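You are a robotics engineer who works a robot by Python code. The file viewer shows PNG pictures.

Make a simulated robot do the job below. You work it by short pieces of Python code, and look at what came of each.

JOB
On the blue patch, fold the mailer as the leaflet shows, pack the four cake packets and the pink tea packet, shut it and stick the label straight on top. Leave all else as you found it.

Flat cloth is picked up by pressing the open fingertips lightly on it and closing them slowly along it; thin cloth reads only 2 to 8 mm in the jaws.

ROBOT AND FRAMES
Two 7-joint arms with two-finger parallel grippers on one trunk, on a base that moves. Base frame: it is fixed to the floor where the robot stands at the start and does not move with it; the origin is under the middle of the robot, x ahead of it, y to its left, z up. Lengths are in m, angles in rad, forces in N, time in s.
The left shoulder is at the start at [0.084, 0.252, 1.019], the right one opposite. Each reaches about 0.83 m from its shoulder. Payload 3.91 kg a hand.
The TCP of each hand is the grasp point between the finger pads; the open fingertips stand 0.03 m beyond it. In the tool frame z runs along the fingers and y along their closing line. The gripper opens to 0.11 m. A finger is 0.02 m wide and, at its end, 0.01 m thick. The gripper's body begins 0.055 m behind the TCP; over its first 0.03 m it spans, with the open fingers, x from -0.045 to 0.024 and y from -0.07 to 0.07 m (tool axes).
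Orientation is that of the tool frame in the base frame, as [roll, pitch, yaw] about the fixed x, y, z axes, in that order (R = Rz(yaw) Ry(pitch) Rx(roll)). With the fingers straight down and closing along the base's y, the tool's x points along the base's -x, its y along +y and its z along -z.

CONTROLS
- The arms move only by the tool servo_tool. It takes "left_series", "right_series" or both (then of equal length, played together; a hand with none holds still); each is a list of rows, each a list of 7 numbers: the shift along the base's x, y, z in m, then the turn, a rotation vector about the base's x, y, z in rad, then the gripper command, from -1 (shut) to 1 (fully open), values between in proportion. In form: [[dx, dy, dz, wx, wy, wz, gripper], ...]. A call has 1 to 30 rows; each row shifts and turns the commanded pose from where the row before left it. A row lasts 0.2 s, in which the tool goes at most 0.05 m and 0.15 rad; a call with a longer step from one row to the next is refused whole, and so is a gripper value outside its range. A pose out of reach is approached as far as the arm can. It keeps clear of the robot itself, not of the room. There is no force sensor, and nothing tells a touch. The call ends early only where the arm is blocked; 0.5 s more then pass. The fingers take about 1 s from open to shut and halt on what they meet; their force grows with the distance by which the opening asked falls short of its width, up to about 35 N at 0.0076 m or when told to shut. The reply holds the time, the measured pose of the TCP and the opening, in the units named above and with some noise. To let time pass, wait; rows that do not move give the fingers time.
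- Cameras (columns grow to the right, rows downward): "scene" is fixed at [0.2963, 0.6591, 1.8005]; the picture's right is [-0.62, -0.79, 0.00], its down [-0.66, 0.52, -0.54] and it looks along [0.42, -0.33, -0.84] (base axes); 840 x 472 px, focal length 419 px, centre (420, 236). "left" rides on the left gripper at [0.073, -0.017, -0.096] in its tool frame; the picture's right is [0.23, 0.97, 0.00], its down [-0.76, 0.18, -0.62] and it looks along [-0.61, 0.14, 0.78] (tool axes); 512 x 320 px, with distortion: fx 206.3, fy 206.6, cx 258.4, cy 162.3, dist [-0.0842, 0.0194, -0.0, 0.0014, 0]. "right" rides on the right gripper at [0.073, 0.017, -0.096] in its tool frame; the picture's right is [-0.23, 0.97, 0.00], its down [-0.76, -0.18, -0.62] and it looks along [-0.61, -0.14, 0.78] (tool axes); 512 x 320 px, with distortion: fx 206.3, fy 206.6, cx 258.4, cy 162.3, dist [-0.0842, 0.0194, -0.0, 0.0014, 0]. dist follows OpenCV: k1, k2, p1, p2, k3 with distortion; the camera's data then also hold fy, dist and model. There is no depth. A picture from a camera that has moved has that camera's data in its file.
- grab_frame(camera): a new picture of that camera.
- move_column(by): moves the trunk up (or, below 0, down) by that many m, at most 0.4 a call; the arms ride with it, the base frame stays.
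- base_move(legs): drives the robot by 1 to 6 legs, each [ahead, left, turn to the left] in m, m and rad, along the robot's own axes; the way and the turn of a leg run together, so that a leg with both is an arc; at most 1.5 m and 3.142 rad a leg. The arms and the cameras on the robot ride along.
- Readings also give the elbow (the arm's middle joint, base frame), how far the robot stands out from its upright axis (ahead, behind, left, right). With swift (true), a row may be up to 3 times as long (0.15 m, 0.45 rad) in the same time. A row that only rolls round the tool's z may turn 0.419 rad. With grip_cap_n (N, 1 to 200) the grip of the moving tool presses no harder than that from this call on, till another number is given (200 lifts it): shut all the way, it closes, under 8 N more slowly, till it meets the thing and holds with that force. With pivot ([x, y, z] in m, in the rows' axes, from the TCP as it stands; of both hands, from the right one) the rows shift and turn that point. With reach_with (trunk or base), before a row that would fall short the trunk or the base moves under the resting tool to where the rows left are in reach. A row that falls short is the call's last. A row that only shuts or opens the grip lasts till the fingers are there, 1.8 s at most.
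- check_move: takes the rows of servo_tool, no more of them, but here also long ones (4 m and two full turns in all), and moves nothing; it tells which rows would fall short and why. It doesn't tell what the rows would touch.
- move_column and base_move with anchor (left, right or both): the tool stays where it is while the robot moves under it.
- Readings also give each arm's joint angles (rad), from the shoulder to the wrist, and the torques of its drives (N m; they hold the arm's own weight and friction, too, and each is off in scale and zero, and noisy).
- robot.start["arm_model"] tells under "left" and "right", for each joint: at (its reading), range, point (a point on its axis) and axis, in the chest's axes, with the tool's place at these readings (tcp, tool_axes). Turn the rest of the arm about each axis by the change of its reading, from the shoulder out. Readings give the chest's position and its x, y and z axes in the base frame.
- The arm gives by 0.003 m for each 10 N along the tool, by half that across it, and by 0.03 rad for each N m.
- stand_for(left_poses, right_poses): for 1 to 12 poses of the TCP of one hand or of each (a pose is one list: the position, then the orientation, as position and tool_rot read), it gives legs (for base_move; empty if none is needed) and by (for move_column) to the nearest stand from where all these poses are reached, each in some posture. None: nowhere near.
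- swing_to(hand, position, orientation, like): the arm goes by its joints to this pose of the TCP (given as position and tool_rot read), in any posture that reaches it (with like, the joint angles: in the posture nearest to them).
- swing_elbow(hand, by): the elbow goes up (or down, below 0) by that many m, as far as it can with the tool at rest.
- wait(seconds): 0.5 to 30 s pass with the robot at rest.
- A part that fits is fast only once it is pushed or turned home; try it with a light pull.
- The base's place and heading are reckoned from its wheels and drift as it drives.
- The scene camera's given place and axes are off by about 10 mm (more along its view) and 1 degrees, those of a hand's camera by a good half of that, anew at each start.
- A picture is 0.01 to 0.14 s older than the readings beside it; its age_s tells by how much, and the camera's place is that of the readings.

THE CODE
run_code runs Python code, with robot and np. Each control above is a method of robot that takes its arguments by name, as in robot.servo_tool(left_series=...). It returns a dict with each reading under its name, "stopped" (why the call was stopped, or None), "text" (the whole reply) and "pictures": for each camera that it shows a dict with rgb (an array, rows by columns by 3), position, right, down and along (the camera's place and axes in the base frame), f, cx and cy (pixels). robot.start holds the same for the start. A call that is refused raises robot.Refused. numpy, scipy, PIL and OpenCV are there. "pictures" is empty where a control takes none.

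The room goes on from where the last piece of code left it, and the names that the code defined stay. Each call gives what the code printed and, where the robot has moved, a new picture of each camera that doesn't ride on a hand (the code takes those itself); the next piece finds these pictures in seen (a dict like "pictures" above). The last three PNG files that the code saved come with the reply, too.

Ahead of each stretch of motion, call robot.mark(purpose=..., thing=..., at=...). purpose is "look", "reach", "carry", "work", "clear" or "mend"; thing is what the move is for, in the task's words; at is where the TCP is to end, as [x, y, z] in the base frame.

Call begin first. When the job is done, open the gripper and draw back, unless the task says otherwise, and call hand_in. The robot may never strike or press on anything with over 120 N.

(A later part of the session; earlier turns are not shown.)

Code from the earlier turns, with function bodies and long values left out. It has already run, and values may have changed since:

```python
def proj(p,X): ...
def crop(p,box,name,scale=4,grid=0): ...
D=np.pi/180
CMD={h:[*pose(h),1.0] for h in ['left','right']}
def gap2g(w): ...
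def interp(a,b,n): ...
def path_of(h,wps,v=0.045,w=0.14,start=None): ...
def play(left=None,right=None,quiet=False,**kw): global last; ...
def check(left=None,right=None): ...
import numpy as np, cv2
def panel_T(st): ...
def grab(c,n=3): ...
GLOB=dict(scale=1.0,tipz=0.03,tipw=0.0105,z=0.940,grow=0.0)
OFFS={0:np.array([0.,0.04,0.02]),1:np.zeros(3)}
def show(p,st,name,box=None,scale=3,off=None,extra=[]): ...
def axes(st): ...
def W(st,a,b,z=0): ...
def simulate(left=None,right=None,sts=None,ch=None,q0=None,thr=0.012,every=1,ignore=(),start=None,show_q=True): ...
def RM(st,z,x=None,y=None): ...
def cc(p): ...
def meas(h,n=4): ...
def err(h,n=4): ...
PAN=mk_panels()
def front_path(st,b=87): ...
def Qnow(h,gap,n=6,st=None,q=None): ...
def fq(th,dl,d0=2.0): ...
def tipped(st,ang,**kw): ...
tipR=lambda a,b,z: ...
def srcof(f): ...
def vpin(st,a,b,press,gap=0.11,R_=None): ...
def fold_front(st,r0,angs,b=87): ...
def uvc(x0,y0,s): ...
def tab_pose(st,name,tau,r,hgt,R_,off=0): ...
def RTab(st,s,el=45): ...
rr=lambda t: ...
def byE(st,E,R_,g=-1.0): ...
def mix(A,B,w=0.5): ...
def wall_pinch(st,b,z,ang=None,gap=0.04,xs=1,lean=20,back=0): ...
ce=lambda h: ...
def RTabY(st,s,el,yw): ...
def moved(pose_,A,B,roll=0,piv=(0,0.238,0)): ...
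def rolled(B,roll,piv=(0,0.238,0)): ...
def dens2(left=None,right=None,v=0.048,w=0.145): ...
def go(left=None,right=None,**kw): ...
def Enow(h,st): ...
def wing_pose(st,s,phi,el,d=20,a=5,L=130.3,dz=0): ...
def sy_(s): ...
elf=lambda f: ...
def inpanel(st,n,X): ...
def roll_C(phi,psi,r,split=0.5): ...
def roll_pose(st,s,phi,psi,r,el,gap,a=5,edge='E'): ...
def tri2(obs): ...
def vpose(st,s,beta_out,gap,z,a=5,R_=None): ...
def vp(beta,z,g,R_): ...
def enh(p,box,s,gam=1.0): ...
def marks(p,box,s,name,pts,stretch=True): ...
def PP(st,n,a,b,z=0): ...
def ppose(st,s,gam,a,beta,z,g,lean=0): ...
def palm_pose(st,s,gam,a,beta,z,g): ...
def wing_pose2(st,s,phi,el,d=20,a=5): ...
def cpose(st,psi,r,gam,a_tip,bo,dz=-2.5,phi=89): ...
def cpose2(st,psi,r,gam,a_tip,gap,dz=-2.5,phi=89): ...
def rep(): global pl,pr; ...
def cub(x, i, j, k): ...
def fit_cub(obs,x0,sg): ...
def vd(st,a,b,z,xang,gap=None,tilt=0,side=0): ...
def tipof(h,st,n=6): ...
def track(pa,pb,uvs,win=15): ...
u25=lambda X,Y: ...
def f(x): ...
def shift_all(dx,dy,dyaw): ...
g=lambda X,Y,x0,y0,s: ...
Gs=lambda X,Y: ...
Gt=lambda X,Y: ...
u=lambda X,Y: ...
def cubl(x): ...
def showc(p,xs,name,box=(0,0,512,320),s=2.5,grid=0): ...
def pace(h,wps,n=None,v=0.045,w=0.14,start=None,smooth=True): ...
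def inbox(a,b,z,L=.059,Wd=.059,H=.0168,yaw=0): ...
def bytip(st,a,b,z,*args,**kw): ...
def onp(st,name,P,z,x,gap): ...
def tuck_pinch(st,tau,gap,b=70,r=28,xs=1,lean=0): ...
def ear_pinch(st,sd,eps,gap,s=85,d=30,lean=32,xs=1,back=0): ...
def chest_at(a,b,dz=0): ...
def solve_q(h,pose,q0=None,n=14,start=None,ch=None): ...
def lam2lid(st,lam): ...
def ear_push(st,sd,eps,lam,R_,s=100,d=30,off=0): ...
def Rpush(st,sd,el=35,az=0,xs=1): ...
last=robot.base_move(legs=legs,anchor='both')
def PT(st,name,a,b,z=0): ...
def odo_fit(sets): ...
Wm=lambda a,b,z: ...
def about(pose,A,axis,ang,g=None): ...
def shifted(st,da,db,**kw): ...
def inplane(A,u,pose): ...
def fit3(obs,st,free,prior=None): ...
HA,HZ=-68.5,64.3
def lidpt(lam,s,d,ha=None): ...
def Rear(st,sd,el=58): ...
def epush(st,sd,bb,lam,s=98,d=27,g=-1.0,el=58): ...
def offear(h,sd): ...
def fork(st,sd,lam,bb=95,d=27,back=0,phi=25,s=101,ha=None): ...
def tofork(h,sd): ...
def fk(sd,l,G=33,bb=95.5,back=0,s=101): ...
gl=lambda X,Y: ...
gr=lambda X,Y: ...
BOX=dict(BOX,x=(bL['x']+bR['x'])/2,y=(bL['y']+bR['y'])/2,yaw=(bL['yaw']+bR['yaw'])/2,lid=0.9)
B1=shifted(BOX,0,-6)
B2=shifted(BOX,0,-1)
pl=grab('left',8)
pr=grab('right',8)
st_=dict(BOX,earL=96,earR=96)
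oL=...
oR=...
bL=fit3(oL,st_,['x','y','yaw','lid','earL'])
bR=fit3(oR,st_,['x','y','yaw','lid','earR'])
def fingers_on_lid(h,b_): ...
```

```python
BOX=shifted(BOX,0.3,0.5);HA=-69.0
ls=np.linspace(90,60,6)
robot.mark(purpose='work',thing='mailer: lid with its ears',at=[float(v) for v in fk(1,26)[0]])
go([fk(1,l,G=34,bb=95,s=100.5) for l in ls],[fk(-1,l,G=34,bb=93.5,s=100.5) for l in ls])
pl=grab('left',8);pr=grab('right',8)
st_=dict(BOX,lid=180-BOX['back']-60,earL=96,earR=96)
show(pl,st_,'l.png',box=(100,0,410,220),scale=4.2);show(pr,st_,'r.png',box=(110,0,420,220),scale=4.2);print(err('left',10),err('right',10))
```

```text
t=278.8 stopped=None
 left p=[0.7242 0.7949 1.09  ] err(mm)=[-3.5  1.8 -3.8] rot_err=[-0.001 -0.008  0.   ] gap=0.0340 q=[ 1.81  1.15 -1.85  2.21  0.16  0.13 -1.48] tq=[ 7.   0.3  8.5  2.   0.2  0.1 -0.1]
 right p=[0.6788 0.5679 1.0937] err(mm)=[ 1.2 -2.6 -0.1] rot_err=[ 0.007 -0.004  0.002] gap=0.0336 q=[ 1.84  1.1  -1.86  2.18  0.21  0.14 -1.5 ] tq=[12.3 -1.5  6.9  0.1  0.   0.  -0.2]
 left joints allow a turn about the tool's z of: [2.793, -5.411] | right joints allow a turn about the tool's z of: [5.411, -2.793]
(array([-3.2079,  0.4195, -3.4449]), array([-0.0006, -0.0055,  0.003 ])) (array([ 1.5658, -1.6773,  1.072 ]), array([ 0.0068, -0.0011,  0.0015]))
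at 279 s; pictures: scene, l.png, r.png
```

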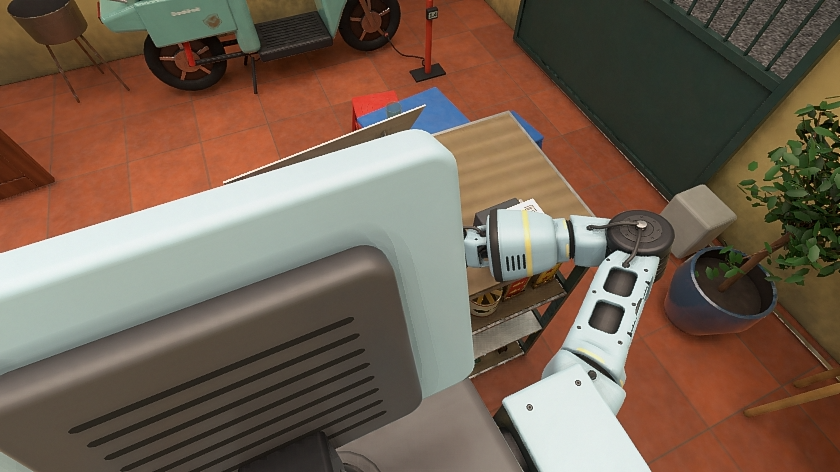

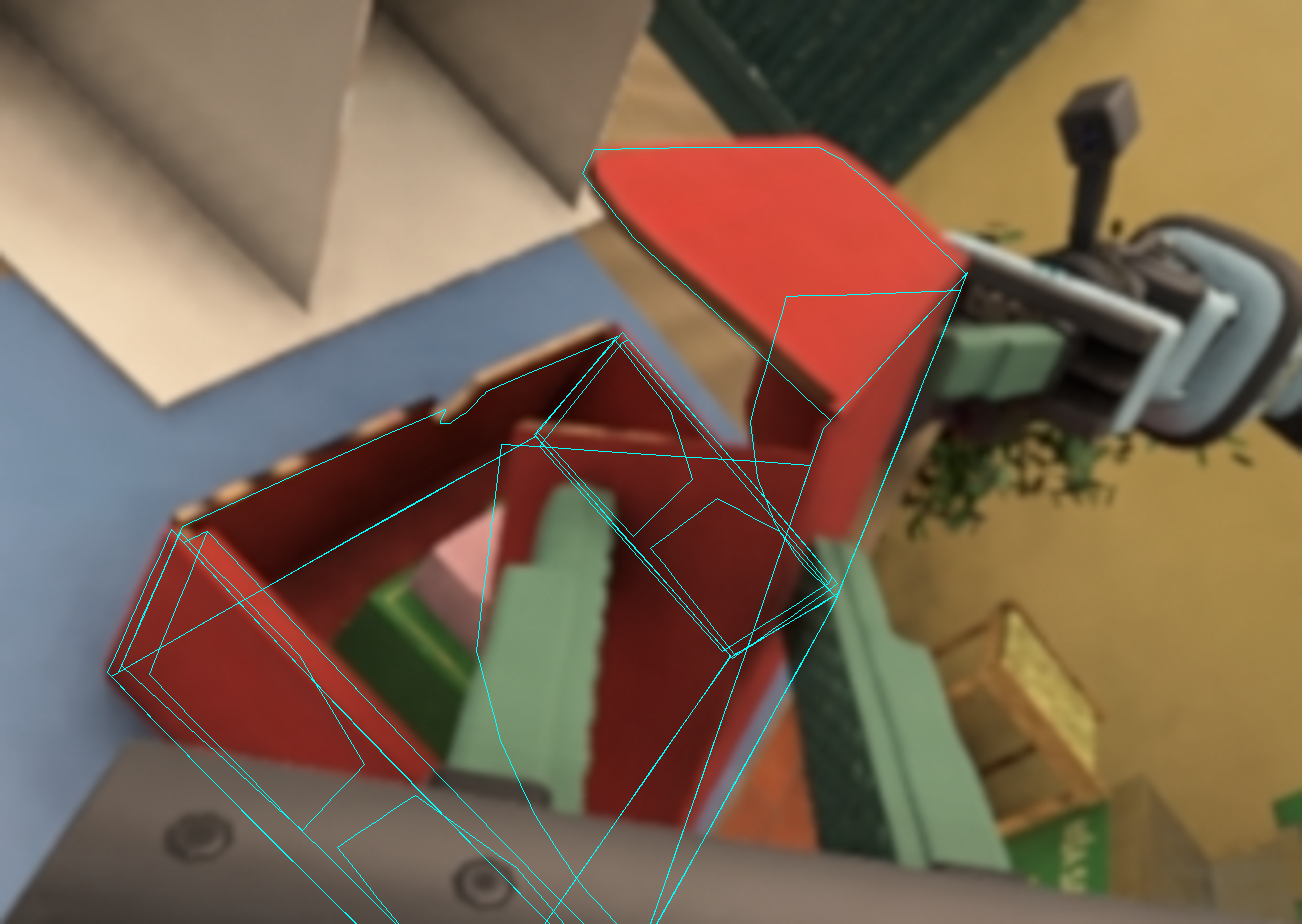

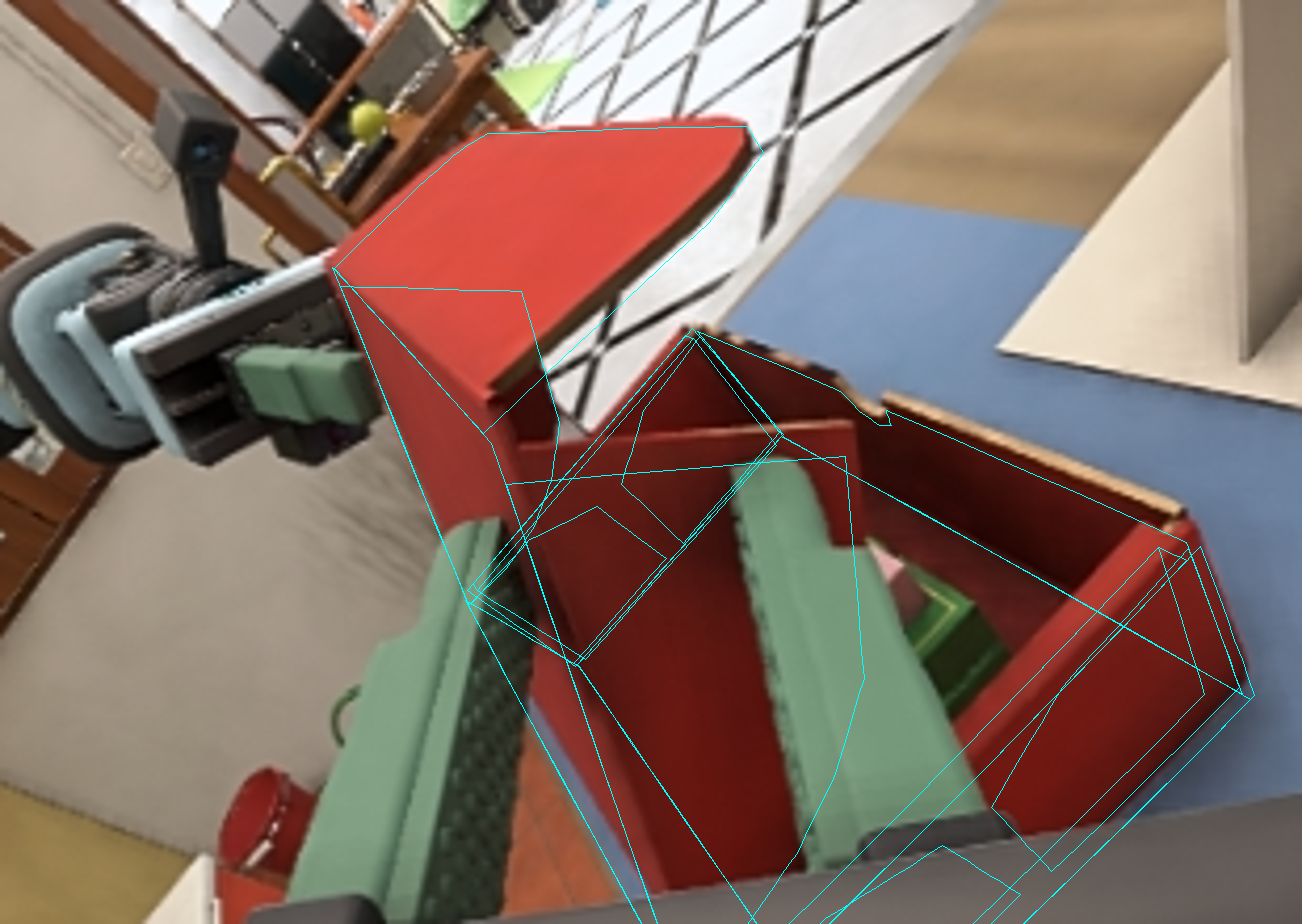

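```python
gl=lambda X,Y:g(X,Y,100,0,4.2)
oL=[(pl,'lid',(-258.5,97.1),gl(832,418)),(pl,'lid',(-258.5,-97.1),gl(968,265)),(pl,'earL',(-234,150),gl(515,424)),(pl,'front',(128.1,-10.8),gl(475,380)),(pl,'front',(128.1,10.8),gl(432,402)),(pl,'front',(128.1,-105.4),gl(610,321)),(pl,'front',(128.1,105.4),gl(176,515)),(pl,'base',(65,108.8,-1.1),gl(105,672))]
oR=[(pr,'lid',(-258.5,-97.1),gr(488,400)),(pr,'lid',(-258.5,97.1),gr(330,262)),(pr,'earR',(-234,-150),gr(853,424)),(pr,'front',(128.1,-10.8),gr(882,396)),(pr,'front',(128.1,-105.4),gr(1183,508)),(pr,'front',(128.1,105.4),gr(700,326)),(pr,'base',(65,-108.8,-1.1),gr(1251,672))]
bL=fit3(oL,st_,['x','y','yaw','back','lid','earL','pitch'],prior={'back':2,'pitch':.02});bR=fit3(oR,st_,['x','y','yaw','back','lid','earR','pitch'],prior={'back':2,'pitch':.02})
bA=fit3(oL+oR,st_,['x','y','yaw','back','lid','earL','earR','pitch'],prior={'back':2,'pitch':.02})
fingers_on_lid('left',bL);fingers_on_lid('right',bR)
```

```text
res [ 0.2 -0.5 -0.2 -0.7  0.2  0.7  0.7  0.1  1.2 -1.  -0.2  1.  -0.4 -0.1 -0.9  0.2]
x=0.7218±0.0008, y=0.6755±0.00093, yaw=-0.2103±0.0063, back=86.41±1.3, lid=32.04±1.5, earL=97.39±1.6, pitch=-0.0001602±0.0099 | in BOX [ 4.2 -1.2  0. ] yaw 0.63
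res [ 0.4  0.3 -0.8 -0.3 -0.  -0.   0.6 -0.7 -0.1 -0.2 -1.1 -0.4 -0.3  0.7]
x=0.723±0.00088, y=0.6815±0.00069, yaw=-0.2034±0.0062, back=86.54±1.2, lid=31.73±1.3, earR=90.07±1.5, pitch=0.004295±0.0094 | in BOX [4.1 4.9 0. ] yaw 1.02
res [-0.5  1.3 -0.3 -0.5 -0.1 -0.4 -0.   0.6  0.4 -0.4 -0.5  1.1 -2.6  1.4 -3.8  1.2  0.2  3.1 -0.7 -0.   0.2 -0.5  0.9 -0.4  1.3  1.3 -1.1 -0.5  2.1
  1.4]
x=0.723±0.00072, y=0.6789±0.00078, yaw=-0.2085±0.0035, back=89.37±1, lid=28.86±1.1, earL=100.1±1.5, earR=91.95±1.4, pitch=-0.0193±0.0093 | in BOX [4.7 2.4 0. ] yaw 0.74
left 1 [-94.8  83.   -2. ]
left -1 [-94.2  96.   29.4]
right 1 [-98.8 -99.6  28.6]
right -1 [-99.8 -86.2  -2.2]
at 279 s; pictures: none, as the robot has not moved
```

```python
BOX=dict(shifted(BOX,4.2,1.8),yaw=BOX['yaw']+0.8*D,back=86.5,lid=31.8,earL=97,earR=92)
eb=axes(BOX)[2];Ah=PT(BOX,'lid',-128.8,0)
L0_=list(CMD['left']);R0_=list(CMD['right'])
angs=np.linspace(0,32,7)[1:]
def sh(p,v): return [p[0]+v,p[1],p[2]]
Lc=[sh(about(L0_,Ah,eb,t),eb*0.0) for t in angs];Rc=[sh(about(R0_,Ah,eb,t),eb*0.0025*min(1,t/10)) for t in angs]
go(Lc,Rc)
pl=grab('left',8);pr=grab('right',8)
st_=dict(BOX,lid=63.8)
show(pl,st_,'l.png',box=(100,0,410,220),scale=4.2);show(pr,st_,'r.png',box=(110,0,420,220),scale=4.2);print(err('left',10),err('right',10))
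```

```text
t=280.4 stopped=None
 left p=[0.7618 0.7876 1.0518] err(mm)=[-2.7  2.2 -2. ] rot_err=[-0.006 -0.003 -0.006] gap=0.0344 q=[ 2.11  0.92 -2.26  1.94  0.31  0.4  -1.01] tq=[ 9.8 -2.4  8.8 -0.4  0.3  0.  -0. ]
 right p=[0.7167 0.5623 1.0568] err(mm)=[ 1.3 -2.9  1.3] rot_err=[ 0.001  0.001 -0.005] gap=0.0335 q=[ 2.16  0.84 -2.3   1.92  0.4   0.4  -1.06] tq=[17.  -5.   7.7 -1.5  0.5  0.5 -0.2]
 left joints allow a turn about the tool's z of: [3.142, -4.363] | right joints allow a turn about the tool's z of: [4.363, -3.142]
(array([-0.3995,  1.9636,  0.5679]), array([-0.0085, -0.0019, -0.0058])) (array([ 1.8952, -1.277 ,  1.3591]), array([ 0.0024, -0.0005, -0.0045]))
at 281 s; pictures: scene, l.png, r.png
```

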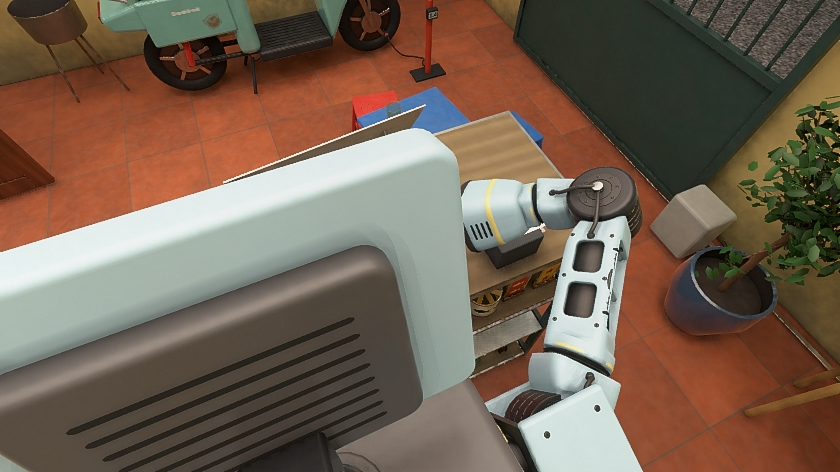

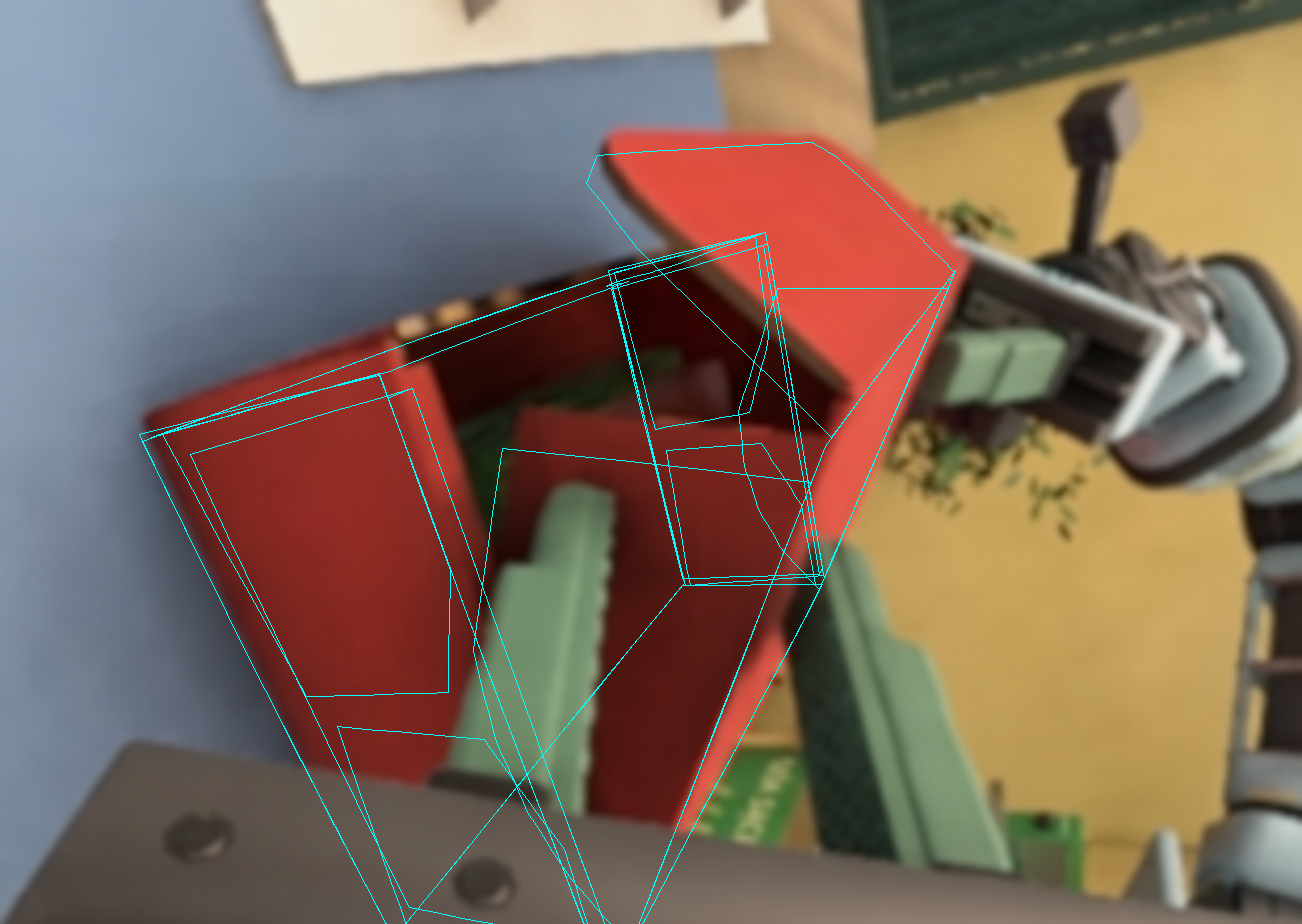

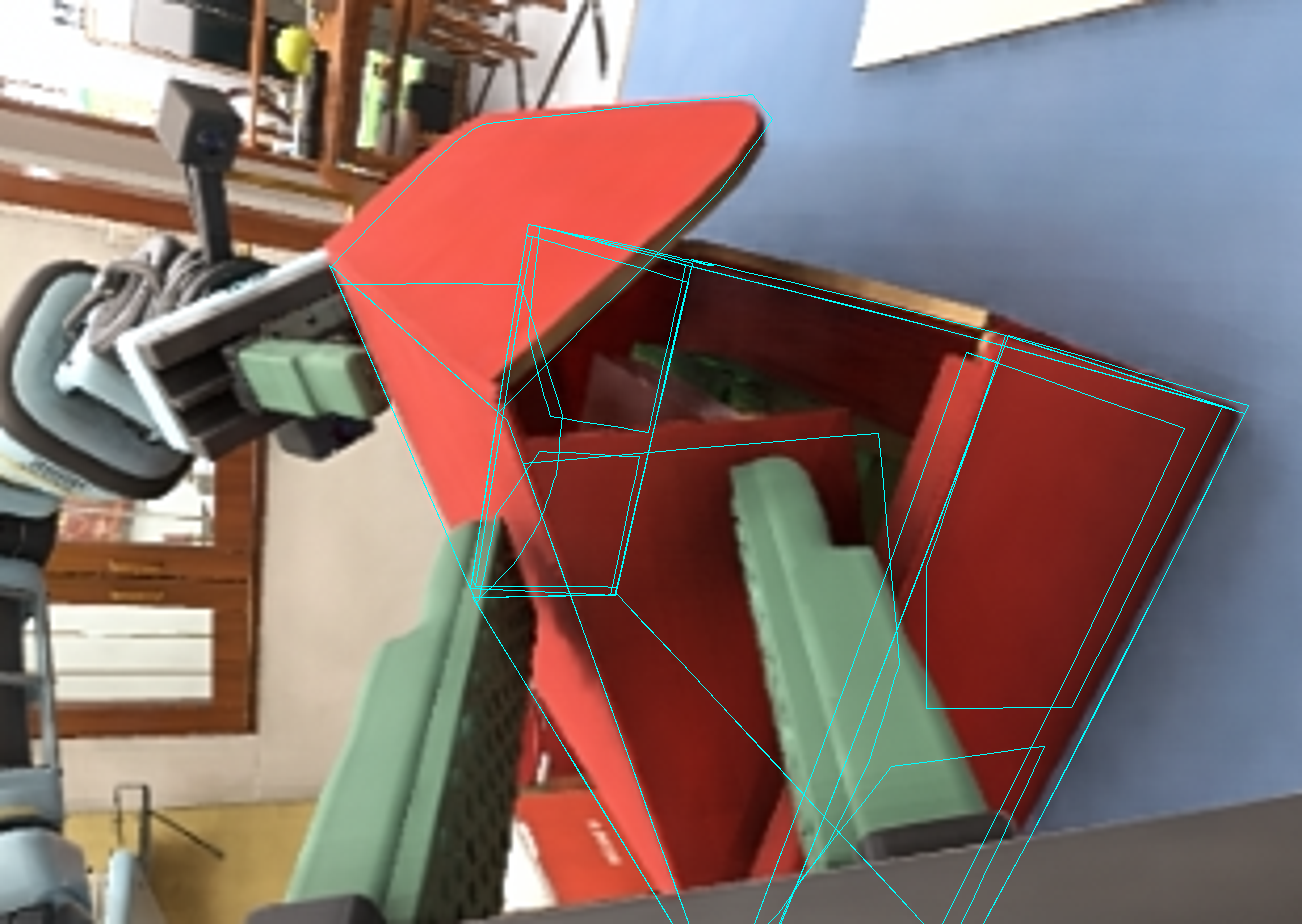

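```python
oL=[(pl,'lid',(-258.5,97.1),gl(848,398)),(pl,'lid',(-258.5,-97.1),gl(970,258)),(pl,'earL',(-234,150),gl(520,408)),(pl,'front',(128.1,105.4),gl(398,328)),(pl,'base',(65,108.8,-1.1),gl(142,418)),(pl,'base',(64,101,64.5),gl(430,365))]
oR=[(pr,'lid',(-258.5,-97.1),gr(492,382)),(pr,'lid',(-258.5,97.1),gr(326,250)),(pr,'earR',(-234,-150),gr(850,410)),(pr,'front',(128.1,-105.4),gr(988,318)),(pr,'base',(65,-108.8,-1.1),gr(1236,405)),(pr,'base',(64,-101,64.5),gr(945,355))]
fr=['x','y','yaw','back','lid','front']
bL=fit3(oL,st_,fr+['earL'],prior={'back':2,'front':2});bR=fit3(oR,st_,fr+['earR'],prior={'back':2,'front':2})
bA=fit3(oL+oR,st_,fr+['earL','earR'],prior={'back':2,'front':2})
fingers_on_lid('left',bL);fingers_on_lid('right',bR)
for t in (62,65,68):
    print(t,np.round((proj(cc(pr),PT(dict(bR,tuck=t),'tuck',-316.5,0))[0]+.5-[110,0])*4.2),np.round((proj(cc(pl),PT(dict(bL,tuck=t),'tuck',-316.5,0))[0]+.5-[100,0])*4.2))
```

```text
res [ 0.1  0.5 -0.9  0.1 -0.1 -0.3 -0.8  0.4  0.9  0.4 -0.1 -3.6]
x=0.7242±0.00099, y=0.6741±0.001, yaw=-0.2196±0.0072, back=89.33±0.91, lid=59.37±1, front=87.38±0.93, earL=94.88±1.7 | in BOX [ 2.6 -3.9  0. ] yaw -0.70
res [ 0.4  2.3 -0.2  0.   0.3 -1.2 -0.8 -0.1  0.5  1.9 -0.3 -4.1]
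x=0.724±0.0016, y=0.6815±0.00066, yaw=-0.2132±0.0079, back=89.37±1.5, lid=60.26±1.6, front=87.74±1.2, earR=94.17±1.4 | in BOX [0.9 3.3 0. ] yaw -0.33
res [-2.2  0.9 -1.5  0.7 -0.2 -0.6 -4.6  1.5 -2.3  3.4 -2.8 -0.3 -0.4  3.9 -0.8 -1.7  0.3 -1.6  4.1  0.3  4.   5.2  2.9 -0.6]
x=0.7232±0.00064, y=0.6788±0.0018, yaw=-0.2249±0.0043, back=91.12±0.73, lid=57.81±0.89, front=86±0.75, earL=99.39±2.5, earR=96.01±1.8 | in BOX [0.7 0.4 0. ] yaw -1.01
left 1 [-93.1  86.2  -2.6]
left -1 [-91.3  99.1  29.2]
right 1 [-96.5 -96.7  27.7]
right -1 [-97.8 -83.4  -3. ]
62 [548.  72.] [773. 100.]
65 [557.  84.] [764. 111.]
68 [567.  97.] [755. 122.]
at 281 s; pictures: none, as the robot has not moved
```

```python
import inspect
print(bL,bR,bA)
BOX=shifted(BOX,1.7,-0.3,back=89.4,lid=59.7,tuck=65,front=87.5,earL=94.5,earR=94.5); BOX['yaw']-=0.5*D
pl=grab('left',6);pr=grab('right',6);ps=grab('scene',3)
show(pl,BOX,'l.png',scale=2.5);show(pr,BOX,'r.png',scale=2.5)
crop(ps,(0,0,840,472),'s.png',scale=1.6)
```

```text
{'x': 0.7242085939135563, 'y': 0.6740859166880242, 'yaw': -0.21963274305398364, 'back': 89.33265586973938, 'lid': 59.36910553654951, 'front': 87.38276871588492, 'roll': 0, 'zz': 0.9442, 'tuck': 67, 'earL': 94.88462709828528, 'earR': 92, 'ftL': 93, 'btL': 95, 'ftR': 90, 'btR': 90, 'outR': 89, 'spR': 90, 'inR': 89, 'outL': 89, 'spL': 90, 'inL': 90} {'x': 0.7240224704470323, 'y': 0.6815166587013358, 'yaw': -0.2131685874115987, 'back': 89.36935058203956, 'lid': 60.257411922856136, 'front': 87.73600149276866, 'roll': 0, 'zz': 0.9442, 'tuck': 67, 'earL': 97, 'earR': 94.16758174827753, 'ftL': 93, 'btL': 95, 'ftR': 90, 'btR': 90, 'outR': 89, 'spR': 90, 'inR': 89, 'outL': 89, 'spL': 90, 'inL': 90} {'x': 0.7232199080436371, 'y': 0.6787527542987021, 'yaw': -0.2249380326864935, 'back': 91.12085104868004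, 'lid': 57.805891276771895, 'front': 86.00409628880776, 'roll': 0, 'zz': 0.9442, 'tuck': 67, 'earL': 99.3916183402146, 'earR': 96.0064624680613, 'ftL': 93, 'btL': 95, 'ftR': 90, 'btR': 90, 'outR': 89, 'spR': 90, 'inR': 89, 'outL': 89, 'spL': 90, 'inL': 90}
at 281 s; pictures: l.png, r.png, s.png
```

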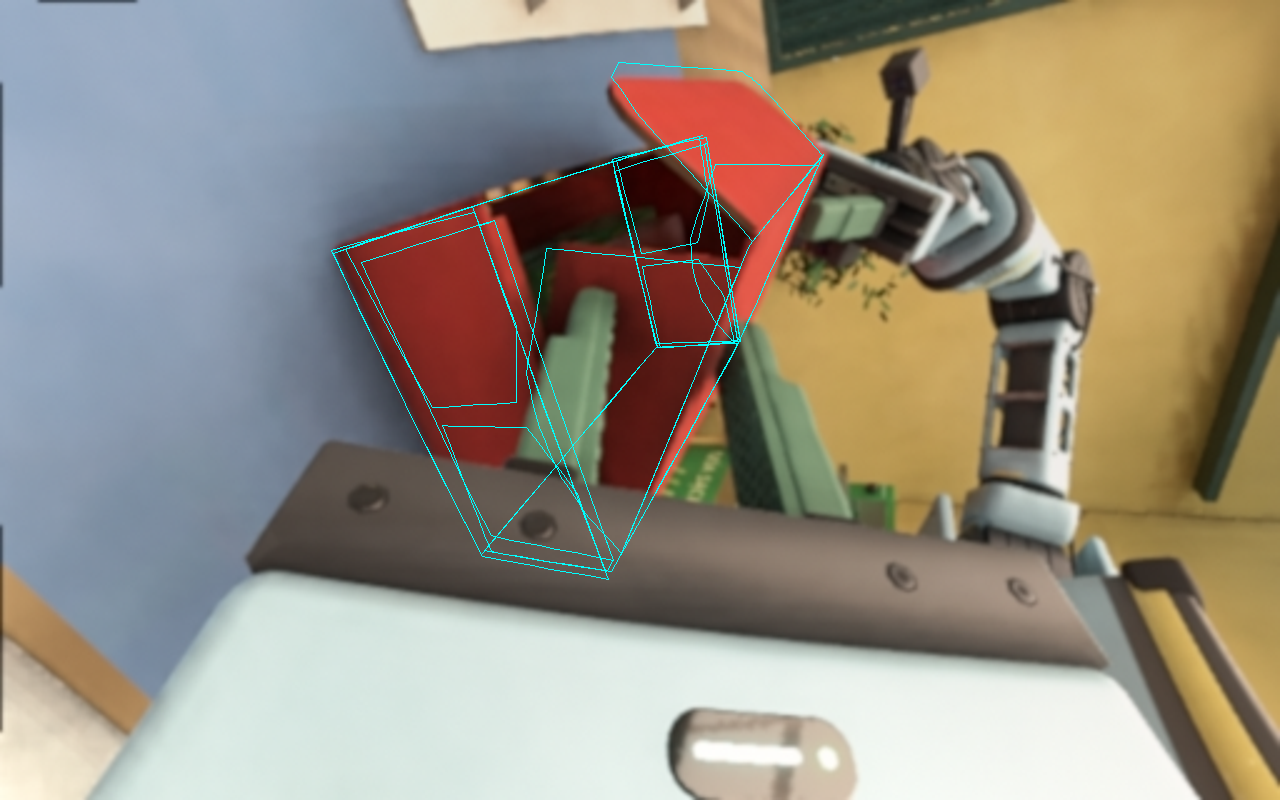

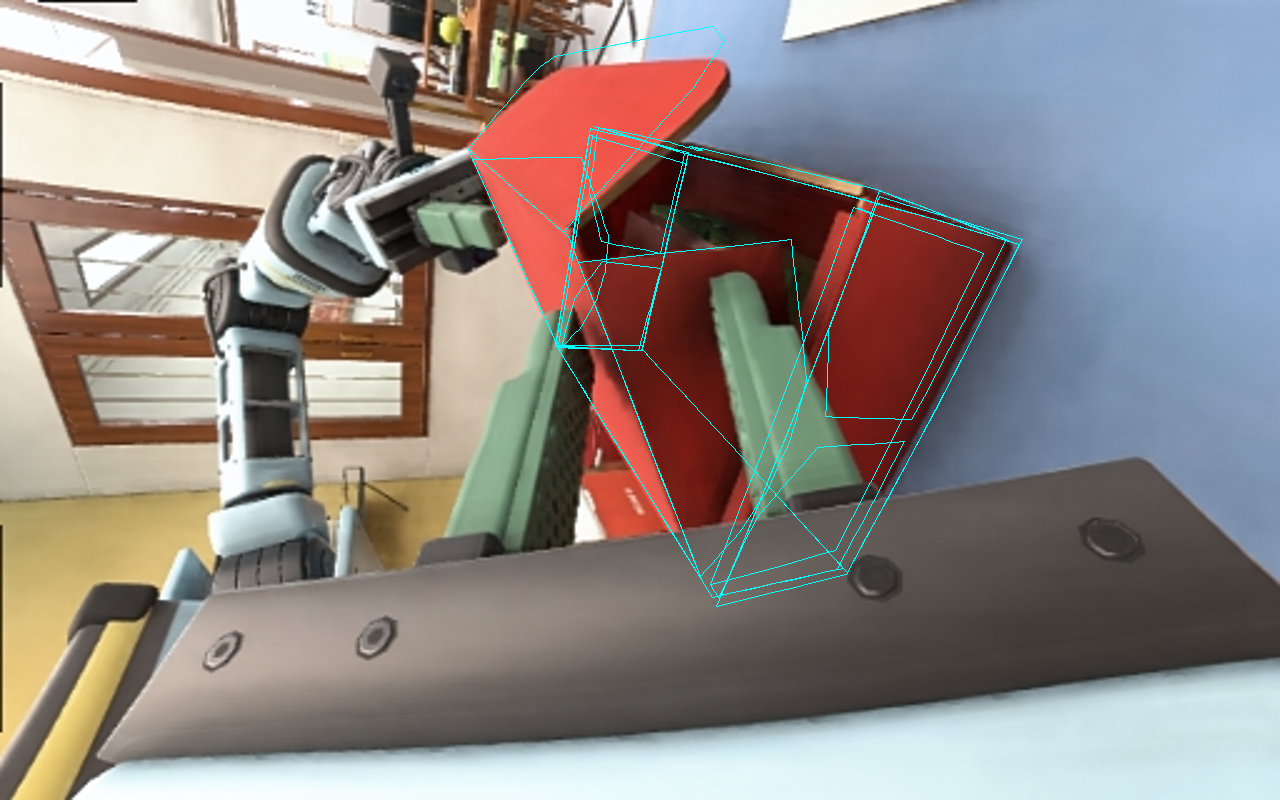

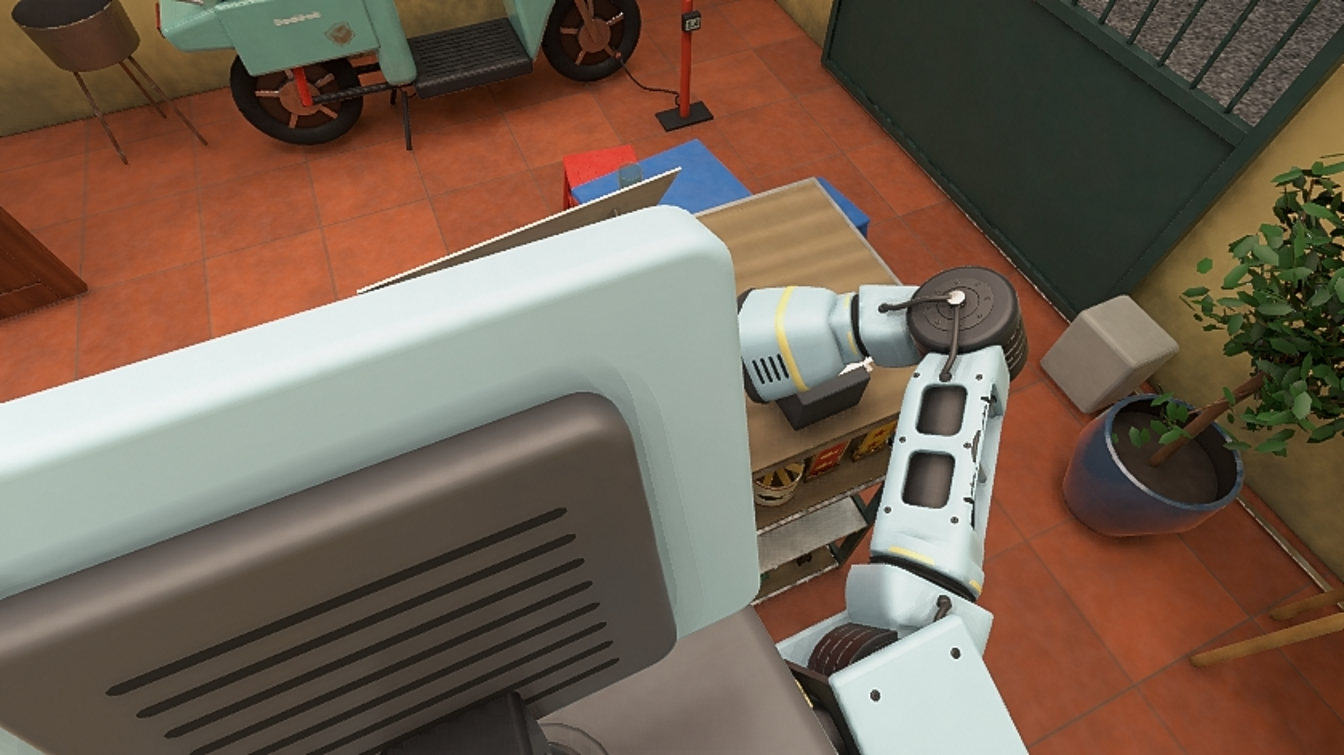

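```python
print(PAN['tuck'].keys()); print(np.round(np.array(PAN['tuck']['poly'])*1000*GLOB['scale'],1) if 'poly' in PAN['tuck'] else PAN['tuck'])
print(np.round(np.array(PAN['earL']['poly'])*1000*GLOB['scale'],1) if 'poly' in PAN['earL'] else PAN['earL'])
show(pl,dict(bL,tuck=72),'l.png',box=(220,10,350,150),scale=7);show(pr,dict(bR,tuck=74),'r.png',box=(170,0,310,140),scale=7)
fingers_on_lid('left',BOX);fingers_on_lid('right',BOX)
```

```text
dict_keys(['par', 'h', 'poly', 'free'])
[[-254.2   91.3    0. ]
 [-292.8   91.3    0. ]
 [-305.9   86.     0. ]
 [-311.2   73.4    0. ]
 [-311.2  -73.4    0. ]
 [-305.9  -86.     0. ]
 [-292.8  -91.3    0. ]
 [-254.2  -91.3    0. ]]
[[-128.5   95.5    0. ]
 [-137.7  114.     0. ]
 [-149.8  128.5    0. ]
 [-165.3  140.1    0. ]
 [-184.6  148.8    0. ]
 [-230.   148.8    0. ]
 [-248.4   95.5    0. ]]
left 1 [-94.1  82.5  -2.7]
left -1 [-92.6  95.4  29.2]
right 1 [-95.7 -93.   28.3]
right -1 [-97.4 -79.7  -2.4]
at 281 s; pictures: l.png, r.png
```

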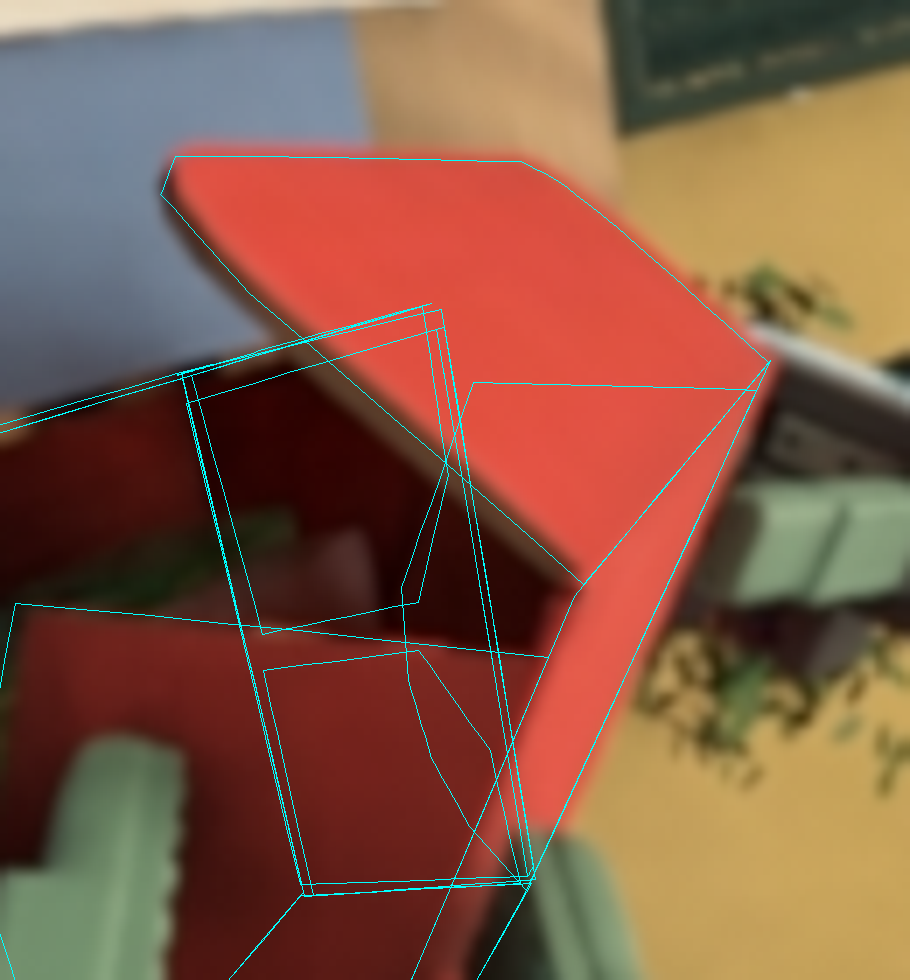

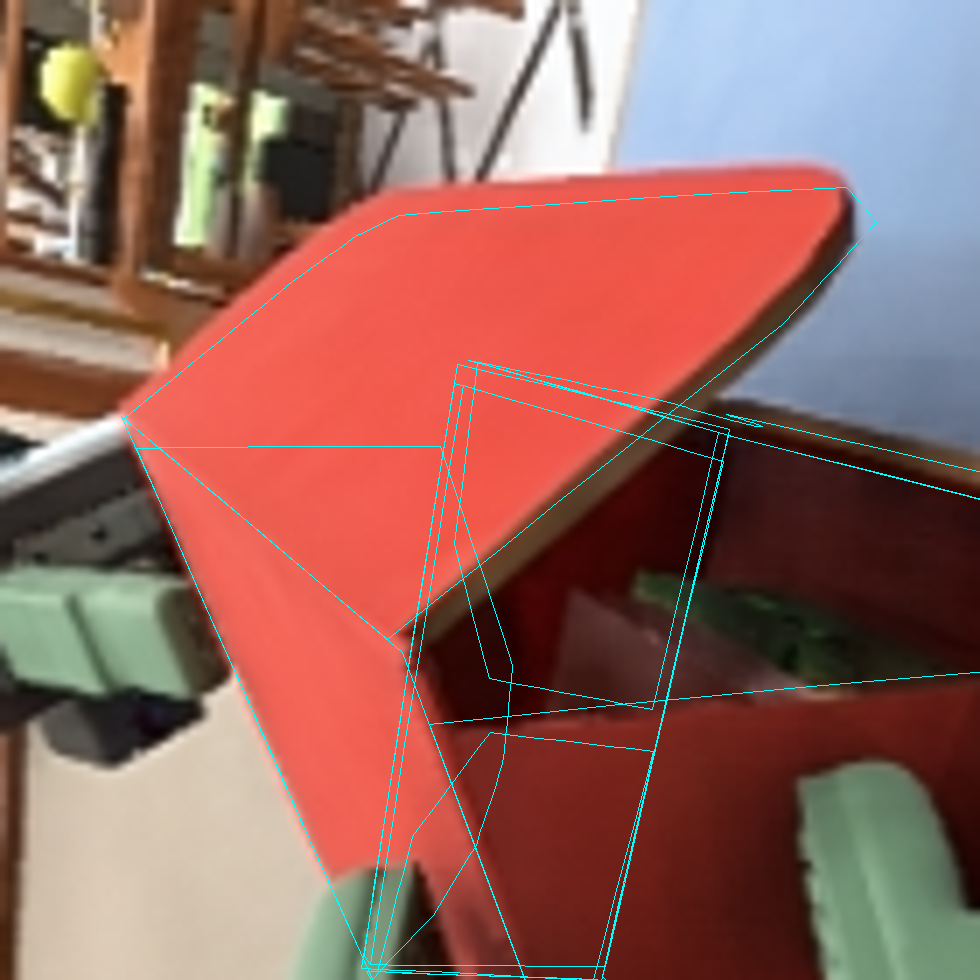

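```python
BOX['tuck']=72;HA=-66.3
def cpts(lam,tau,s,r,o1=0,o2=0):
    l=lam*D;t=(lam-tau)*D;H=np.array([HA,HZ]);u=np.array([np.cos(l),np.sin(l)]);C=H+129.7*u
    P1=H+s*u+(1.1+o1)*np.array([-np.sin(l),np.cos(l)]);P2=C+r*np.array([np.cos(t),np.sin(t)])+(1.1+o2)*np.array([-np.sin(t),np.cos(t)])
    return P1,P2,C
def two(st,P1,P2,b,xs=-1,side=0):
    d=P2-P1;G=np.linalg.norm(d);e=d/G;M=(P1+P2)/2
    z=np.array([e[1],0,-e[0]]);B=np.array([0,1.,0]);z=z*np.cos(side*D)-B*np.sin(side*D)
    R_=RM(st,z,x=xs*B)
    return [W(st,M[0]/1000,b/1000,M[1]/1000)-R_@np.array([0,0,.0287]),R_,gap2g(G/1000)]
def stl(lam,tau=None,**kw): return dict(BOX,lid=180-BOX['back']-lam,tuck=BOX['tuck'] if tau is None else tau,**kw)
for lam,tau in [(31,72),(31,90),(31,107),(27,107),(23,107),(20,105)]:
    P1,P2,C=cpts(lam,tau,65,38);d=P2-P1;T=cpts(lam,tau,65,58)[1]
    print(lam,tau,np.round(P1,1),np.round(P2,1),'G %.1f pitch %.1f'%(np.linalg.norm(d),np.degrees(np.arctan2(-d[1],d[0]))),'tip',np.round(T,1))
c=CMD['left']
for xs in(-1,1):
    P1,P2,C=cpts(31,72,65,38,3,3)
    tgt=two(BOX,P1,P2,40,xs,side=10)
    out=[c[0]-c[1][:,2]*0.035,c[1],c[2]]
    up=sh(tgt,W(BOX,0,.025,.05)-W(BOX,0,0,0))
    mid=interp(out,up,2)[0];mid[0]=mid[0]+W(BOX,0,.035,.03)-W(BOX,0,0,0)
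    l=pace('left',[out,mid,up,tgt])
    print(xs,len(l));simulate(l,None,BOX,thr=0.015)
```

```text
31 72 [-11.2  98.7] [ 74.3 107. ] G 85.8 pitch -5.5 tip [89.4 93.9]
31 90 [-11.2  98.7] [65.4 99.1] G 76.5 pitch -0.3 tip [75.7 82. ]
31 107 [-11.2  98.7] [55.1 94.5] G 66.4 pitch 3.6 tip [60.  75.1]
27 107 [-8.9 94.8] [56.9 86. ] G 66.4 pitch 7.6 tip [60.4 66.3]
23 107 [-6.9 90.7] [58.2 77.3] G 66.4 pitch 11.6 tip [60.2 57.4]
20 105 [-5.6 87.6] [60.  70.9] G 67.7 pitch 14.3 tip [61.7 51. ]
-1 14
   ('left', 'fingers', 'lid') 2.7 mm @13
   ('left', 'fingers', 'tuck') 2.6 mm @13
   ('right', 'fingers', 'earR') -2.1 mm @0
   ('right', 'fingers', 'inR') 11.8 mm @0
   ('right', 'fingers', 'lid') 1.6 mm @0
   ('right', 'fingers', 'outR') 14.1 mm @0
   ('right', 'fingers', 'spR') 11.8 mm @0
left q end [ 2.66  0.06 -2.57  1.72 -0.49  0.67 -0.82] margin [0.23 0.46 0.   0.56 2.38 1.23 2.05] elbow [-0.162  0.401  0.503]
1 17
   ('left', 'fingers', 'lid') 2.7 mm @16
   ('left', 'fingers', 'tuck') 2.6 mm @16
   ('right', 'fingers', 'earR') -2.1 mm @0
   ('right', 'fingers', 'inR') 11.8 mm @0
   ('right', 'fingers', 'lid') 1.6 mm @0
   ('right', 'fingers', 'outR') 14.1 mm @0
   ('right', 'fingers', 'spR') 11.8 mm @0
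left q end [ 2.58  0.17 -2.43  1.72 -0.75  0.75  2.51] margin [0.21 0.57 0.01 0.36 1.6  1.16 0.49] elbow [-0.148  0.435  0.482]
at 281 s; pictures: none, as the robot has not moved
```

```python
c=CMD['left'];V=lambda a,b,z:W(BOX,a/1000,b/1000,z/1000)-W(BOX,0,0,0)
P1,P2,C=cpts(31,72,65,38,5,5)
tgt=two(BOX,P1,P2,40,-1,side=8)
out=[c[0]-c[1][:,2]*0.035,c[1],c[2]]
up=sh(tgt,V(0,20,45))
mid=interp(out,up,2)[0];mid[0]=mid[0]+V(0,35,30)
l=path_of('left',[out],v=0.012)+pace('left',[mid,up],start=out)+path_of('left',[tgt],v=0.018,start=up)
print(len(l));simulate(l[2:],None,BOX,thr=0.015)
print(check(l,None))
```

```text
18
   ('left', 'fingers', 'lid') 4.5 mm @15
   ('left', 'fingers', 'tuck') 4.5 mm @15
   ('right', 'fingers', 'earR') -2.1 mm @0
   ('right', 'fingers', 'inR') 11.8 mm @0
   ('right', 'fingers', 'lid') 1.6 mm @0
   ('right', 'fingers', 'outR') 14.1 mm @0
   ('right', 'fingers', 'spR') 11.8 mm @0
left q end [ 2.66  0.04 -2.56  1.7  -0.5   0.7  -0.79] margin [0.22 0.44 0.   0.56 2.36 1.2  2.04] elbow [-0.163  0.394  0.503]
every row is in reach
at 281 s; pictures: scene
```

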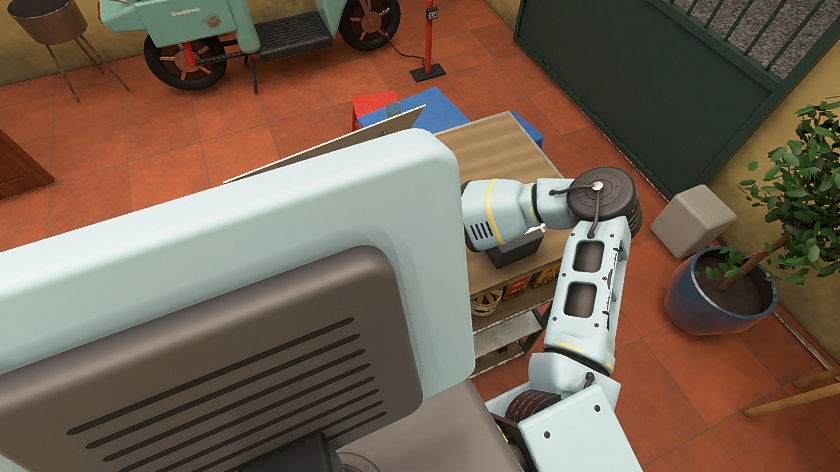

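```python
robot.mark(purpose='reach',thing='mailer tuck flap',at=[float(v) for v in tgt[0]])
l=path_of('left',[out],v=0.012)+pace('left',[mid,up],start=out)
play(l,None)
pl=grab('left',6);pr=grab('right',6)
show(pl,BOX,'l.png',scale=2.5);show(pr,BOX,'r.png',scale=2.5)
print(err('left'))
```

```text
t=284.0 stopped=None
 left p=[0.7674 0.7339 1.1211] err(mm)=[ 0.8 -0.1 -3.3] rot_err=[0.004 0.003 0.   ] gap=0.0917 q=[ 2.55  0.33 -2.21  1.71 -0.94  1.02 -0.52] tq=[11.6  0.8  7.9 -4.2  0.2 -0.2  0. ]
 right p=[0.7175 0.5634 1.0567] err(mm)=[ 2.1 -1.8  1.2] rot_err=[ 0.005 -0.005 -0.003] gap=0.0335 q=[ 2.19  0.85 -2.31  1.93  0.41  0.39 -1.06] tq=[15.9 -4.1  5.8 -2.1  0.1  0.1 -0.2]
 left joints allow a turn about the tool's z of: [2.618, -3.84]
(array([ 0.5888, -1.8741, -1.9186]), array([ 0.0013,  0.0033, -0.0023]))
at 284 s; pictures: scene, l.png, r.png
```

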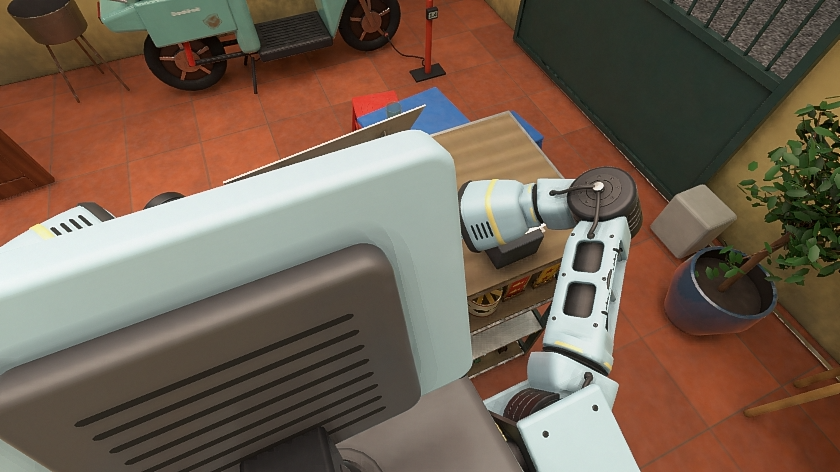

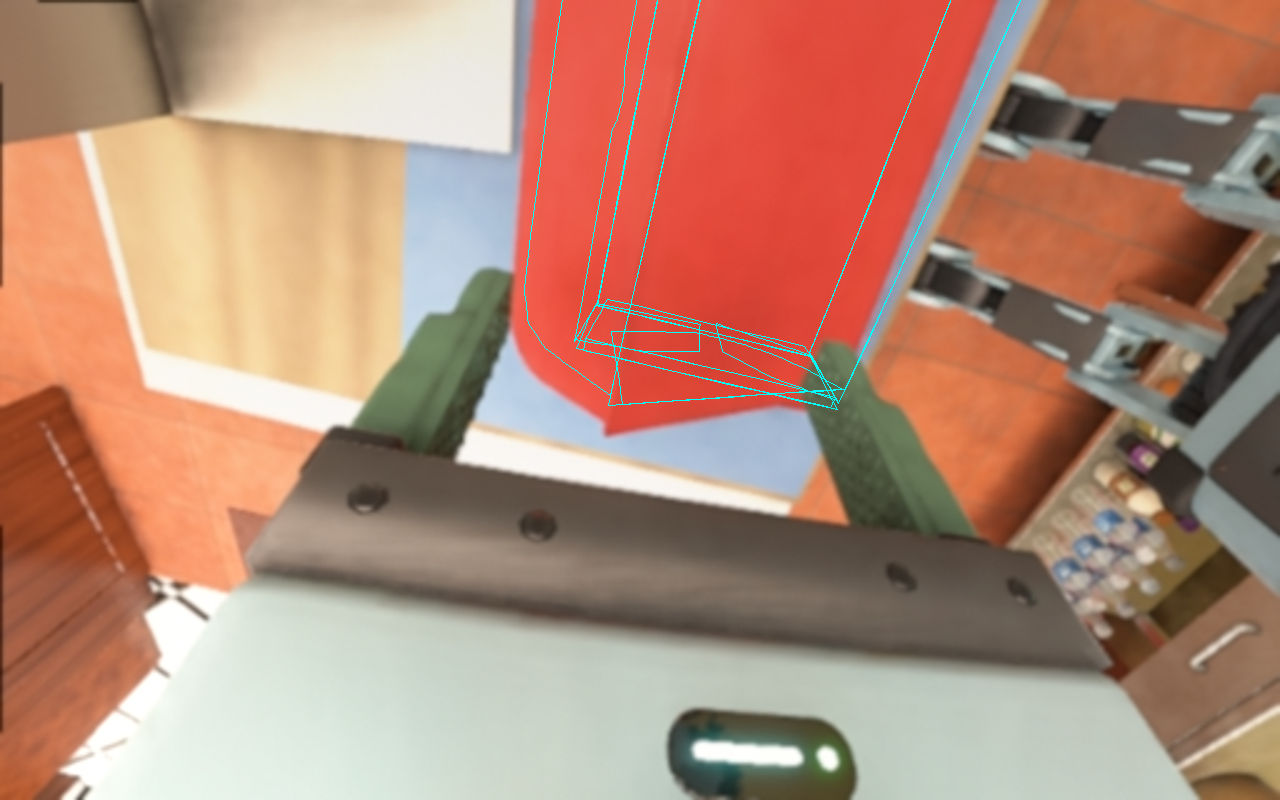

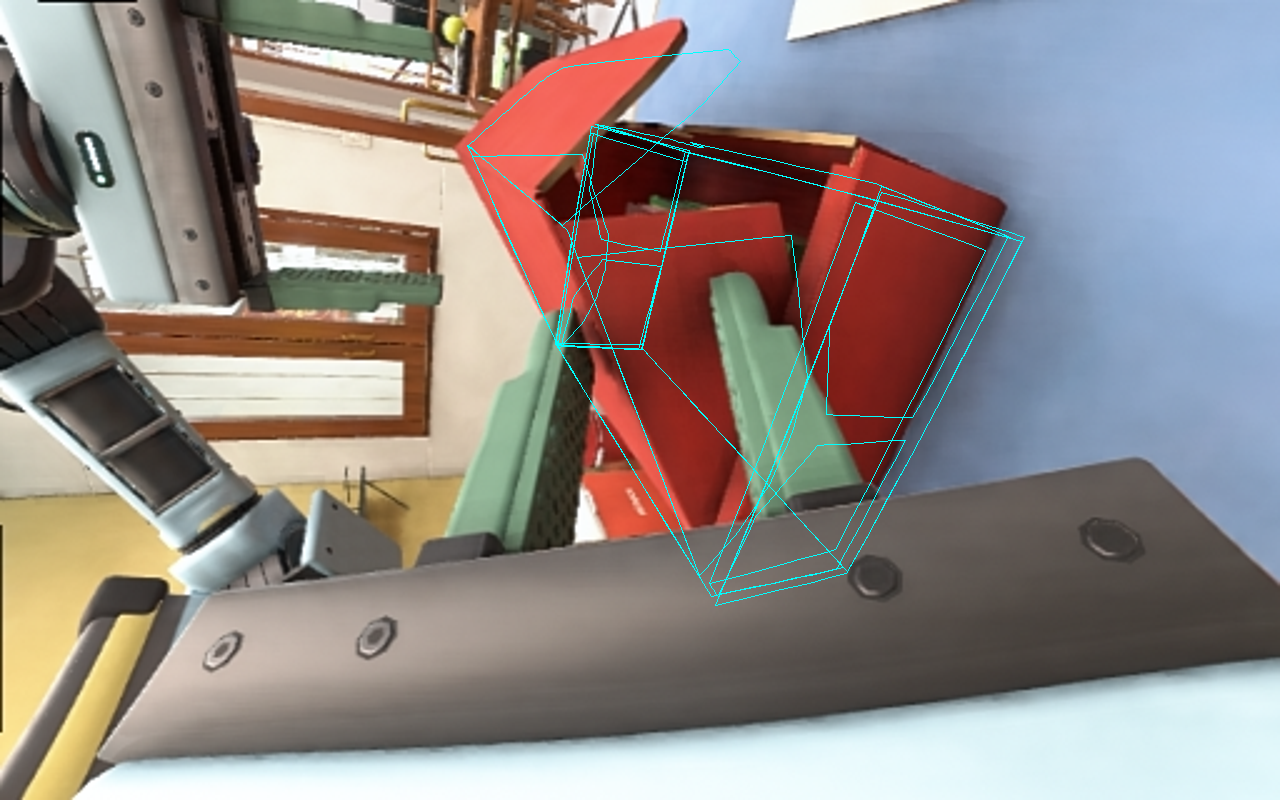

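```python
crop(pr,(170,0,410,130),'r.png',scale=5.5,grid=10);crop(pl,(190,0,420,200),'l.png',scale=5,grid=10)
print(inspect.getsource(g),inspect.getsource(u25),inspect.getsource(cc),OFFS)
```

```text
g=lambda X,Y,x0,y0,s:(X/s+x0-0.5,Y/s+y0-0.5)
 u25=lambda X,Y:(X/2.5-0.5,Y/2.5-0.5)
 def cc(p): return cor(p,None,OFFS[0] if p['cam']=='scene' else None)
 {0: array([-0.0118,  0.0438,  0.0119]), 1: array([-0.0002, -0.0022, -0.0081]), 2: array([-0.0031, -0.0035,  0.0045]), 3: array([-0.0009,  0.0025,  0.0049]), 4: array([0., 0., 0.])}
at 284 s; pictures: r.png, l.png
```

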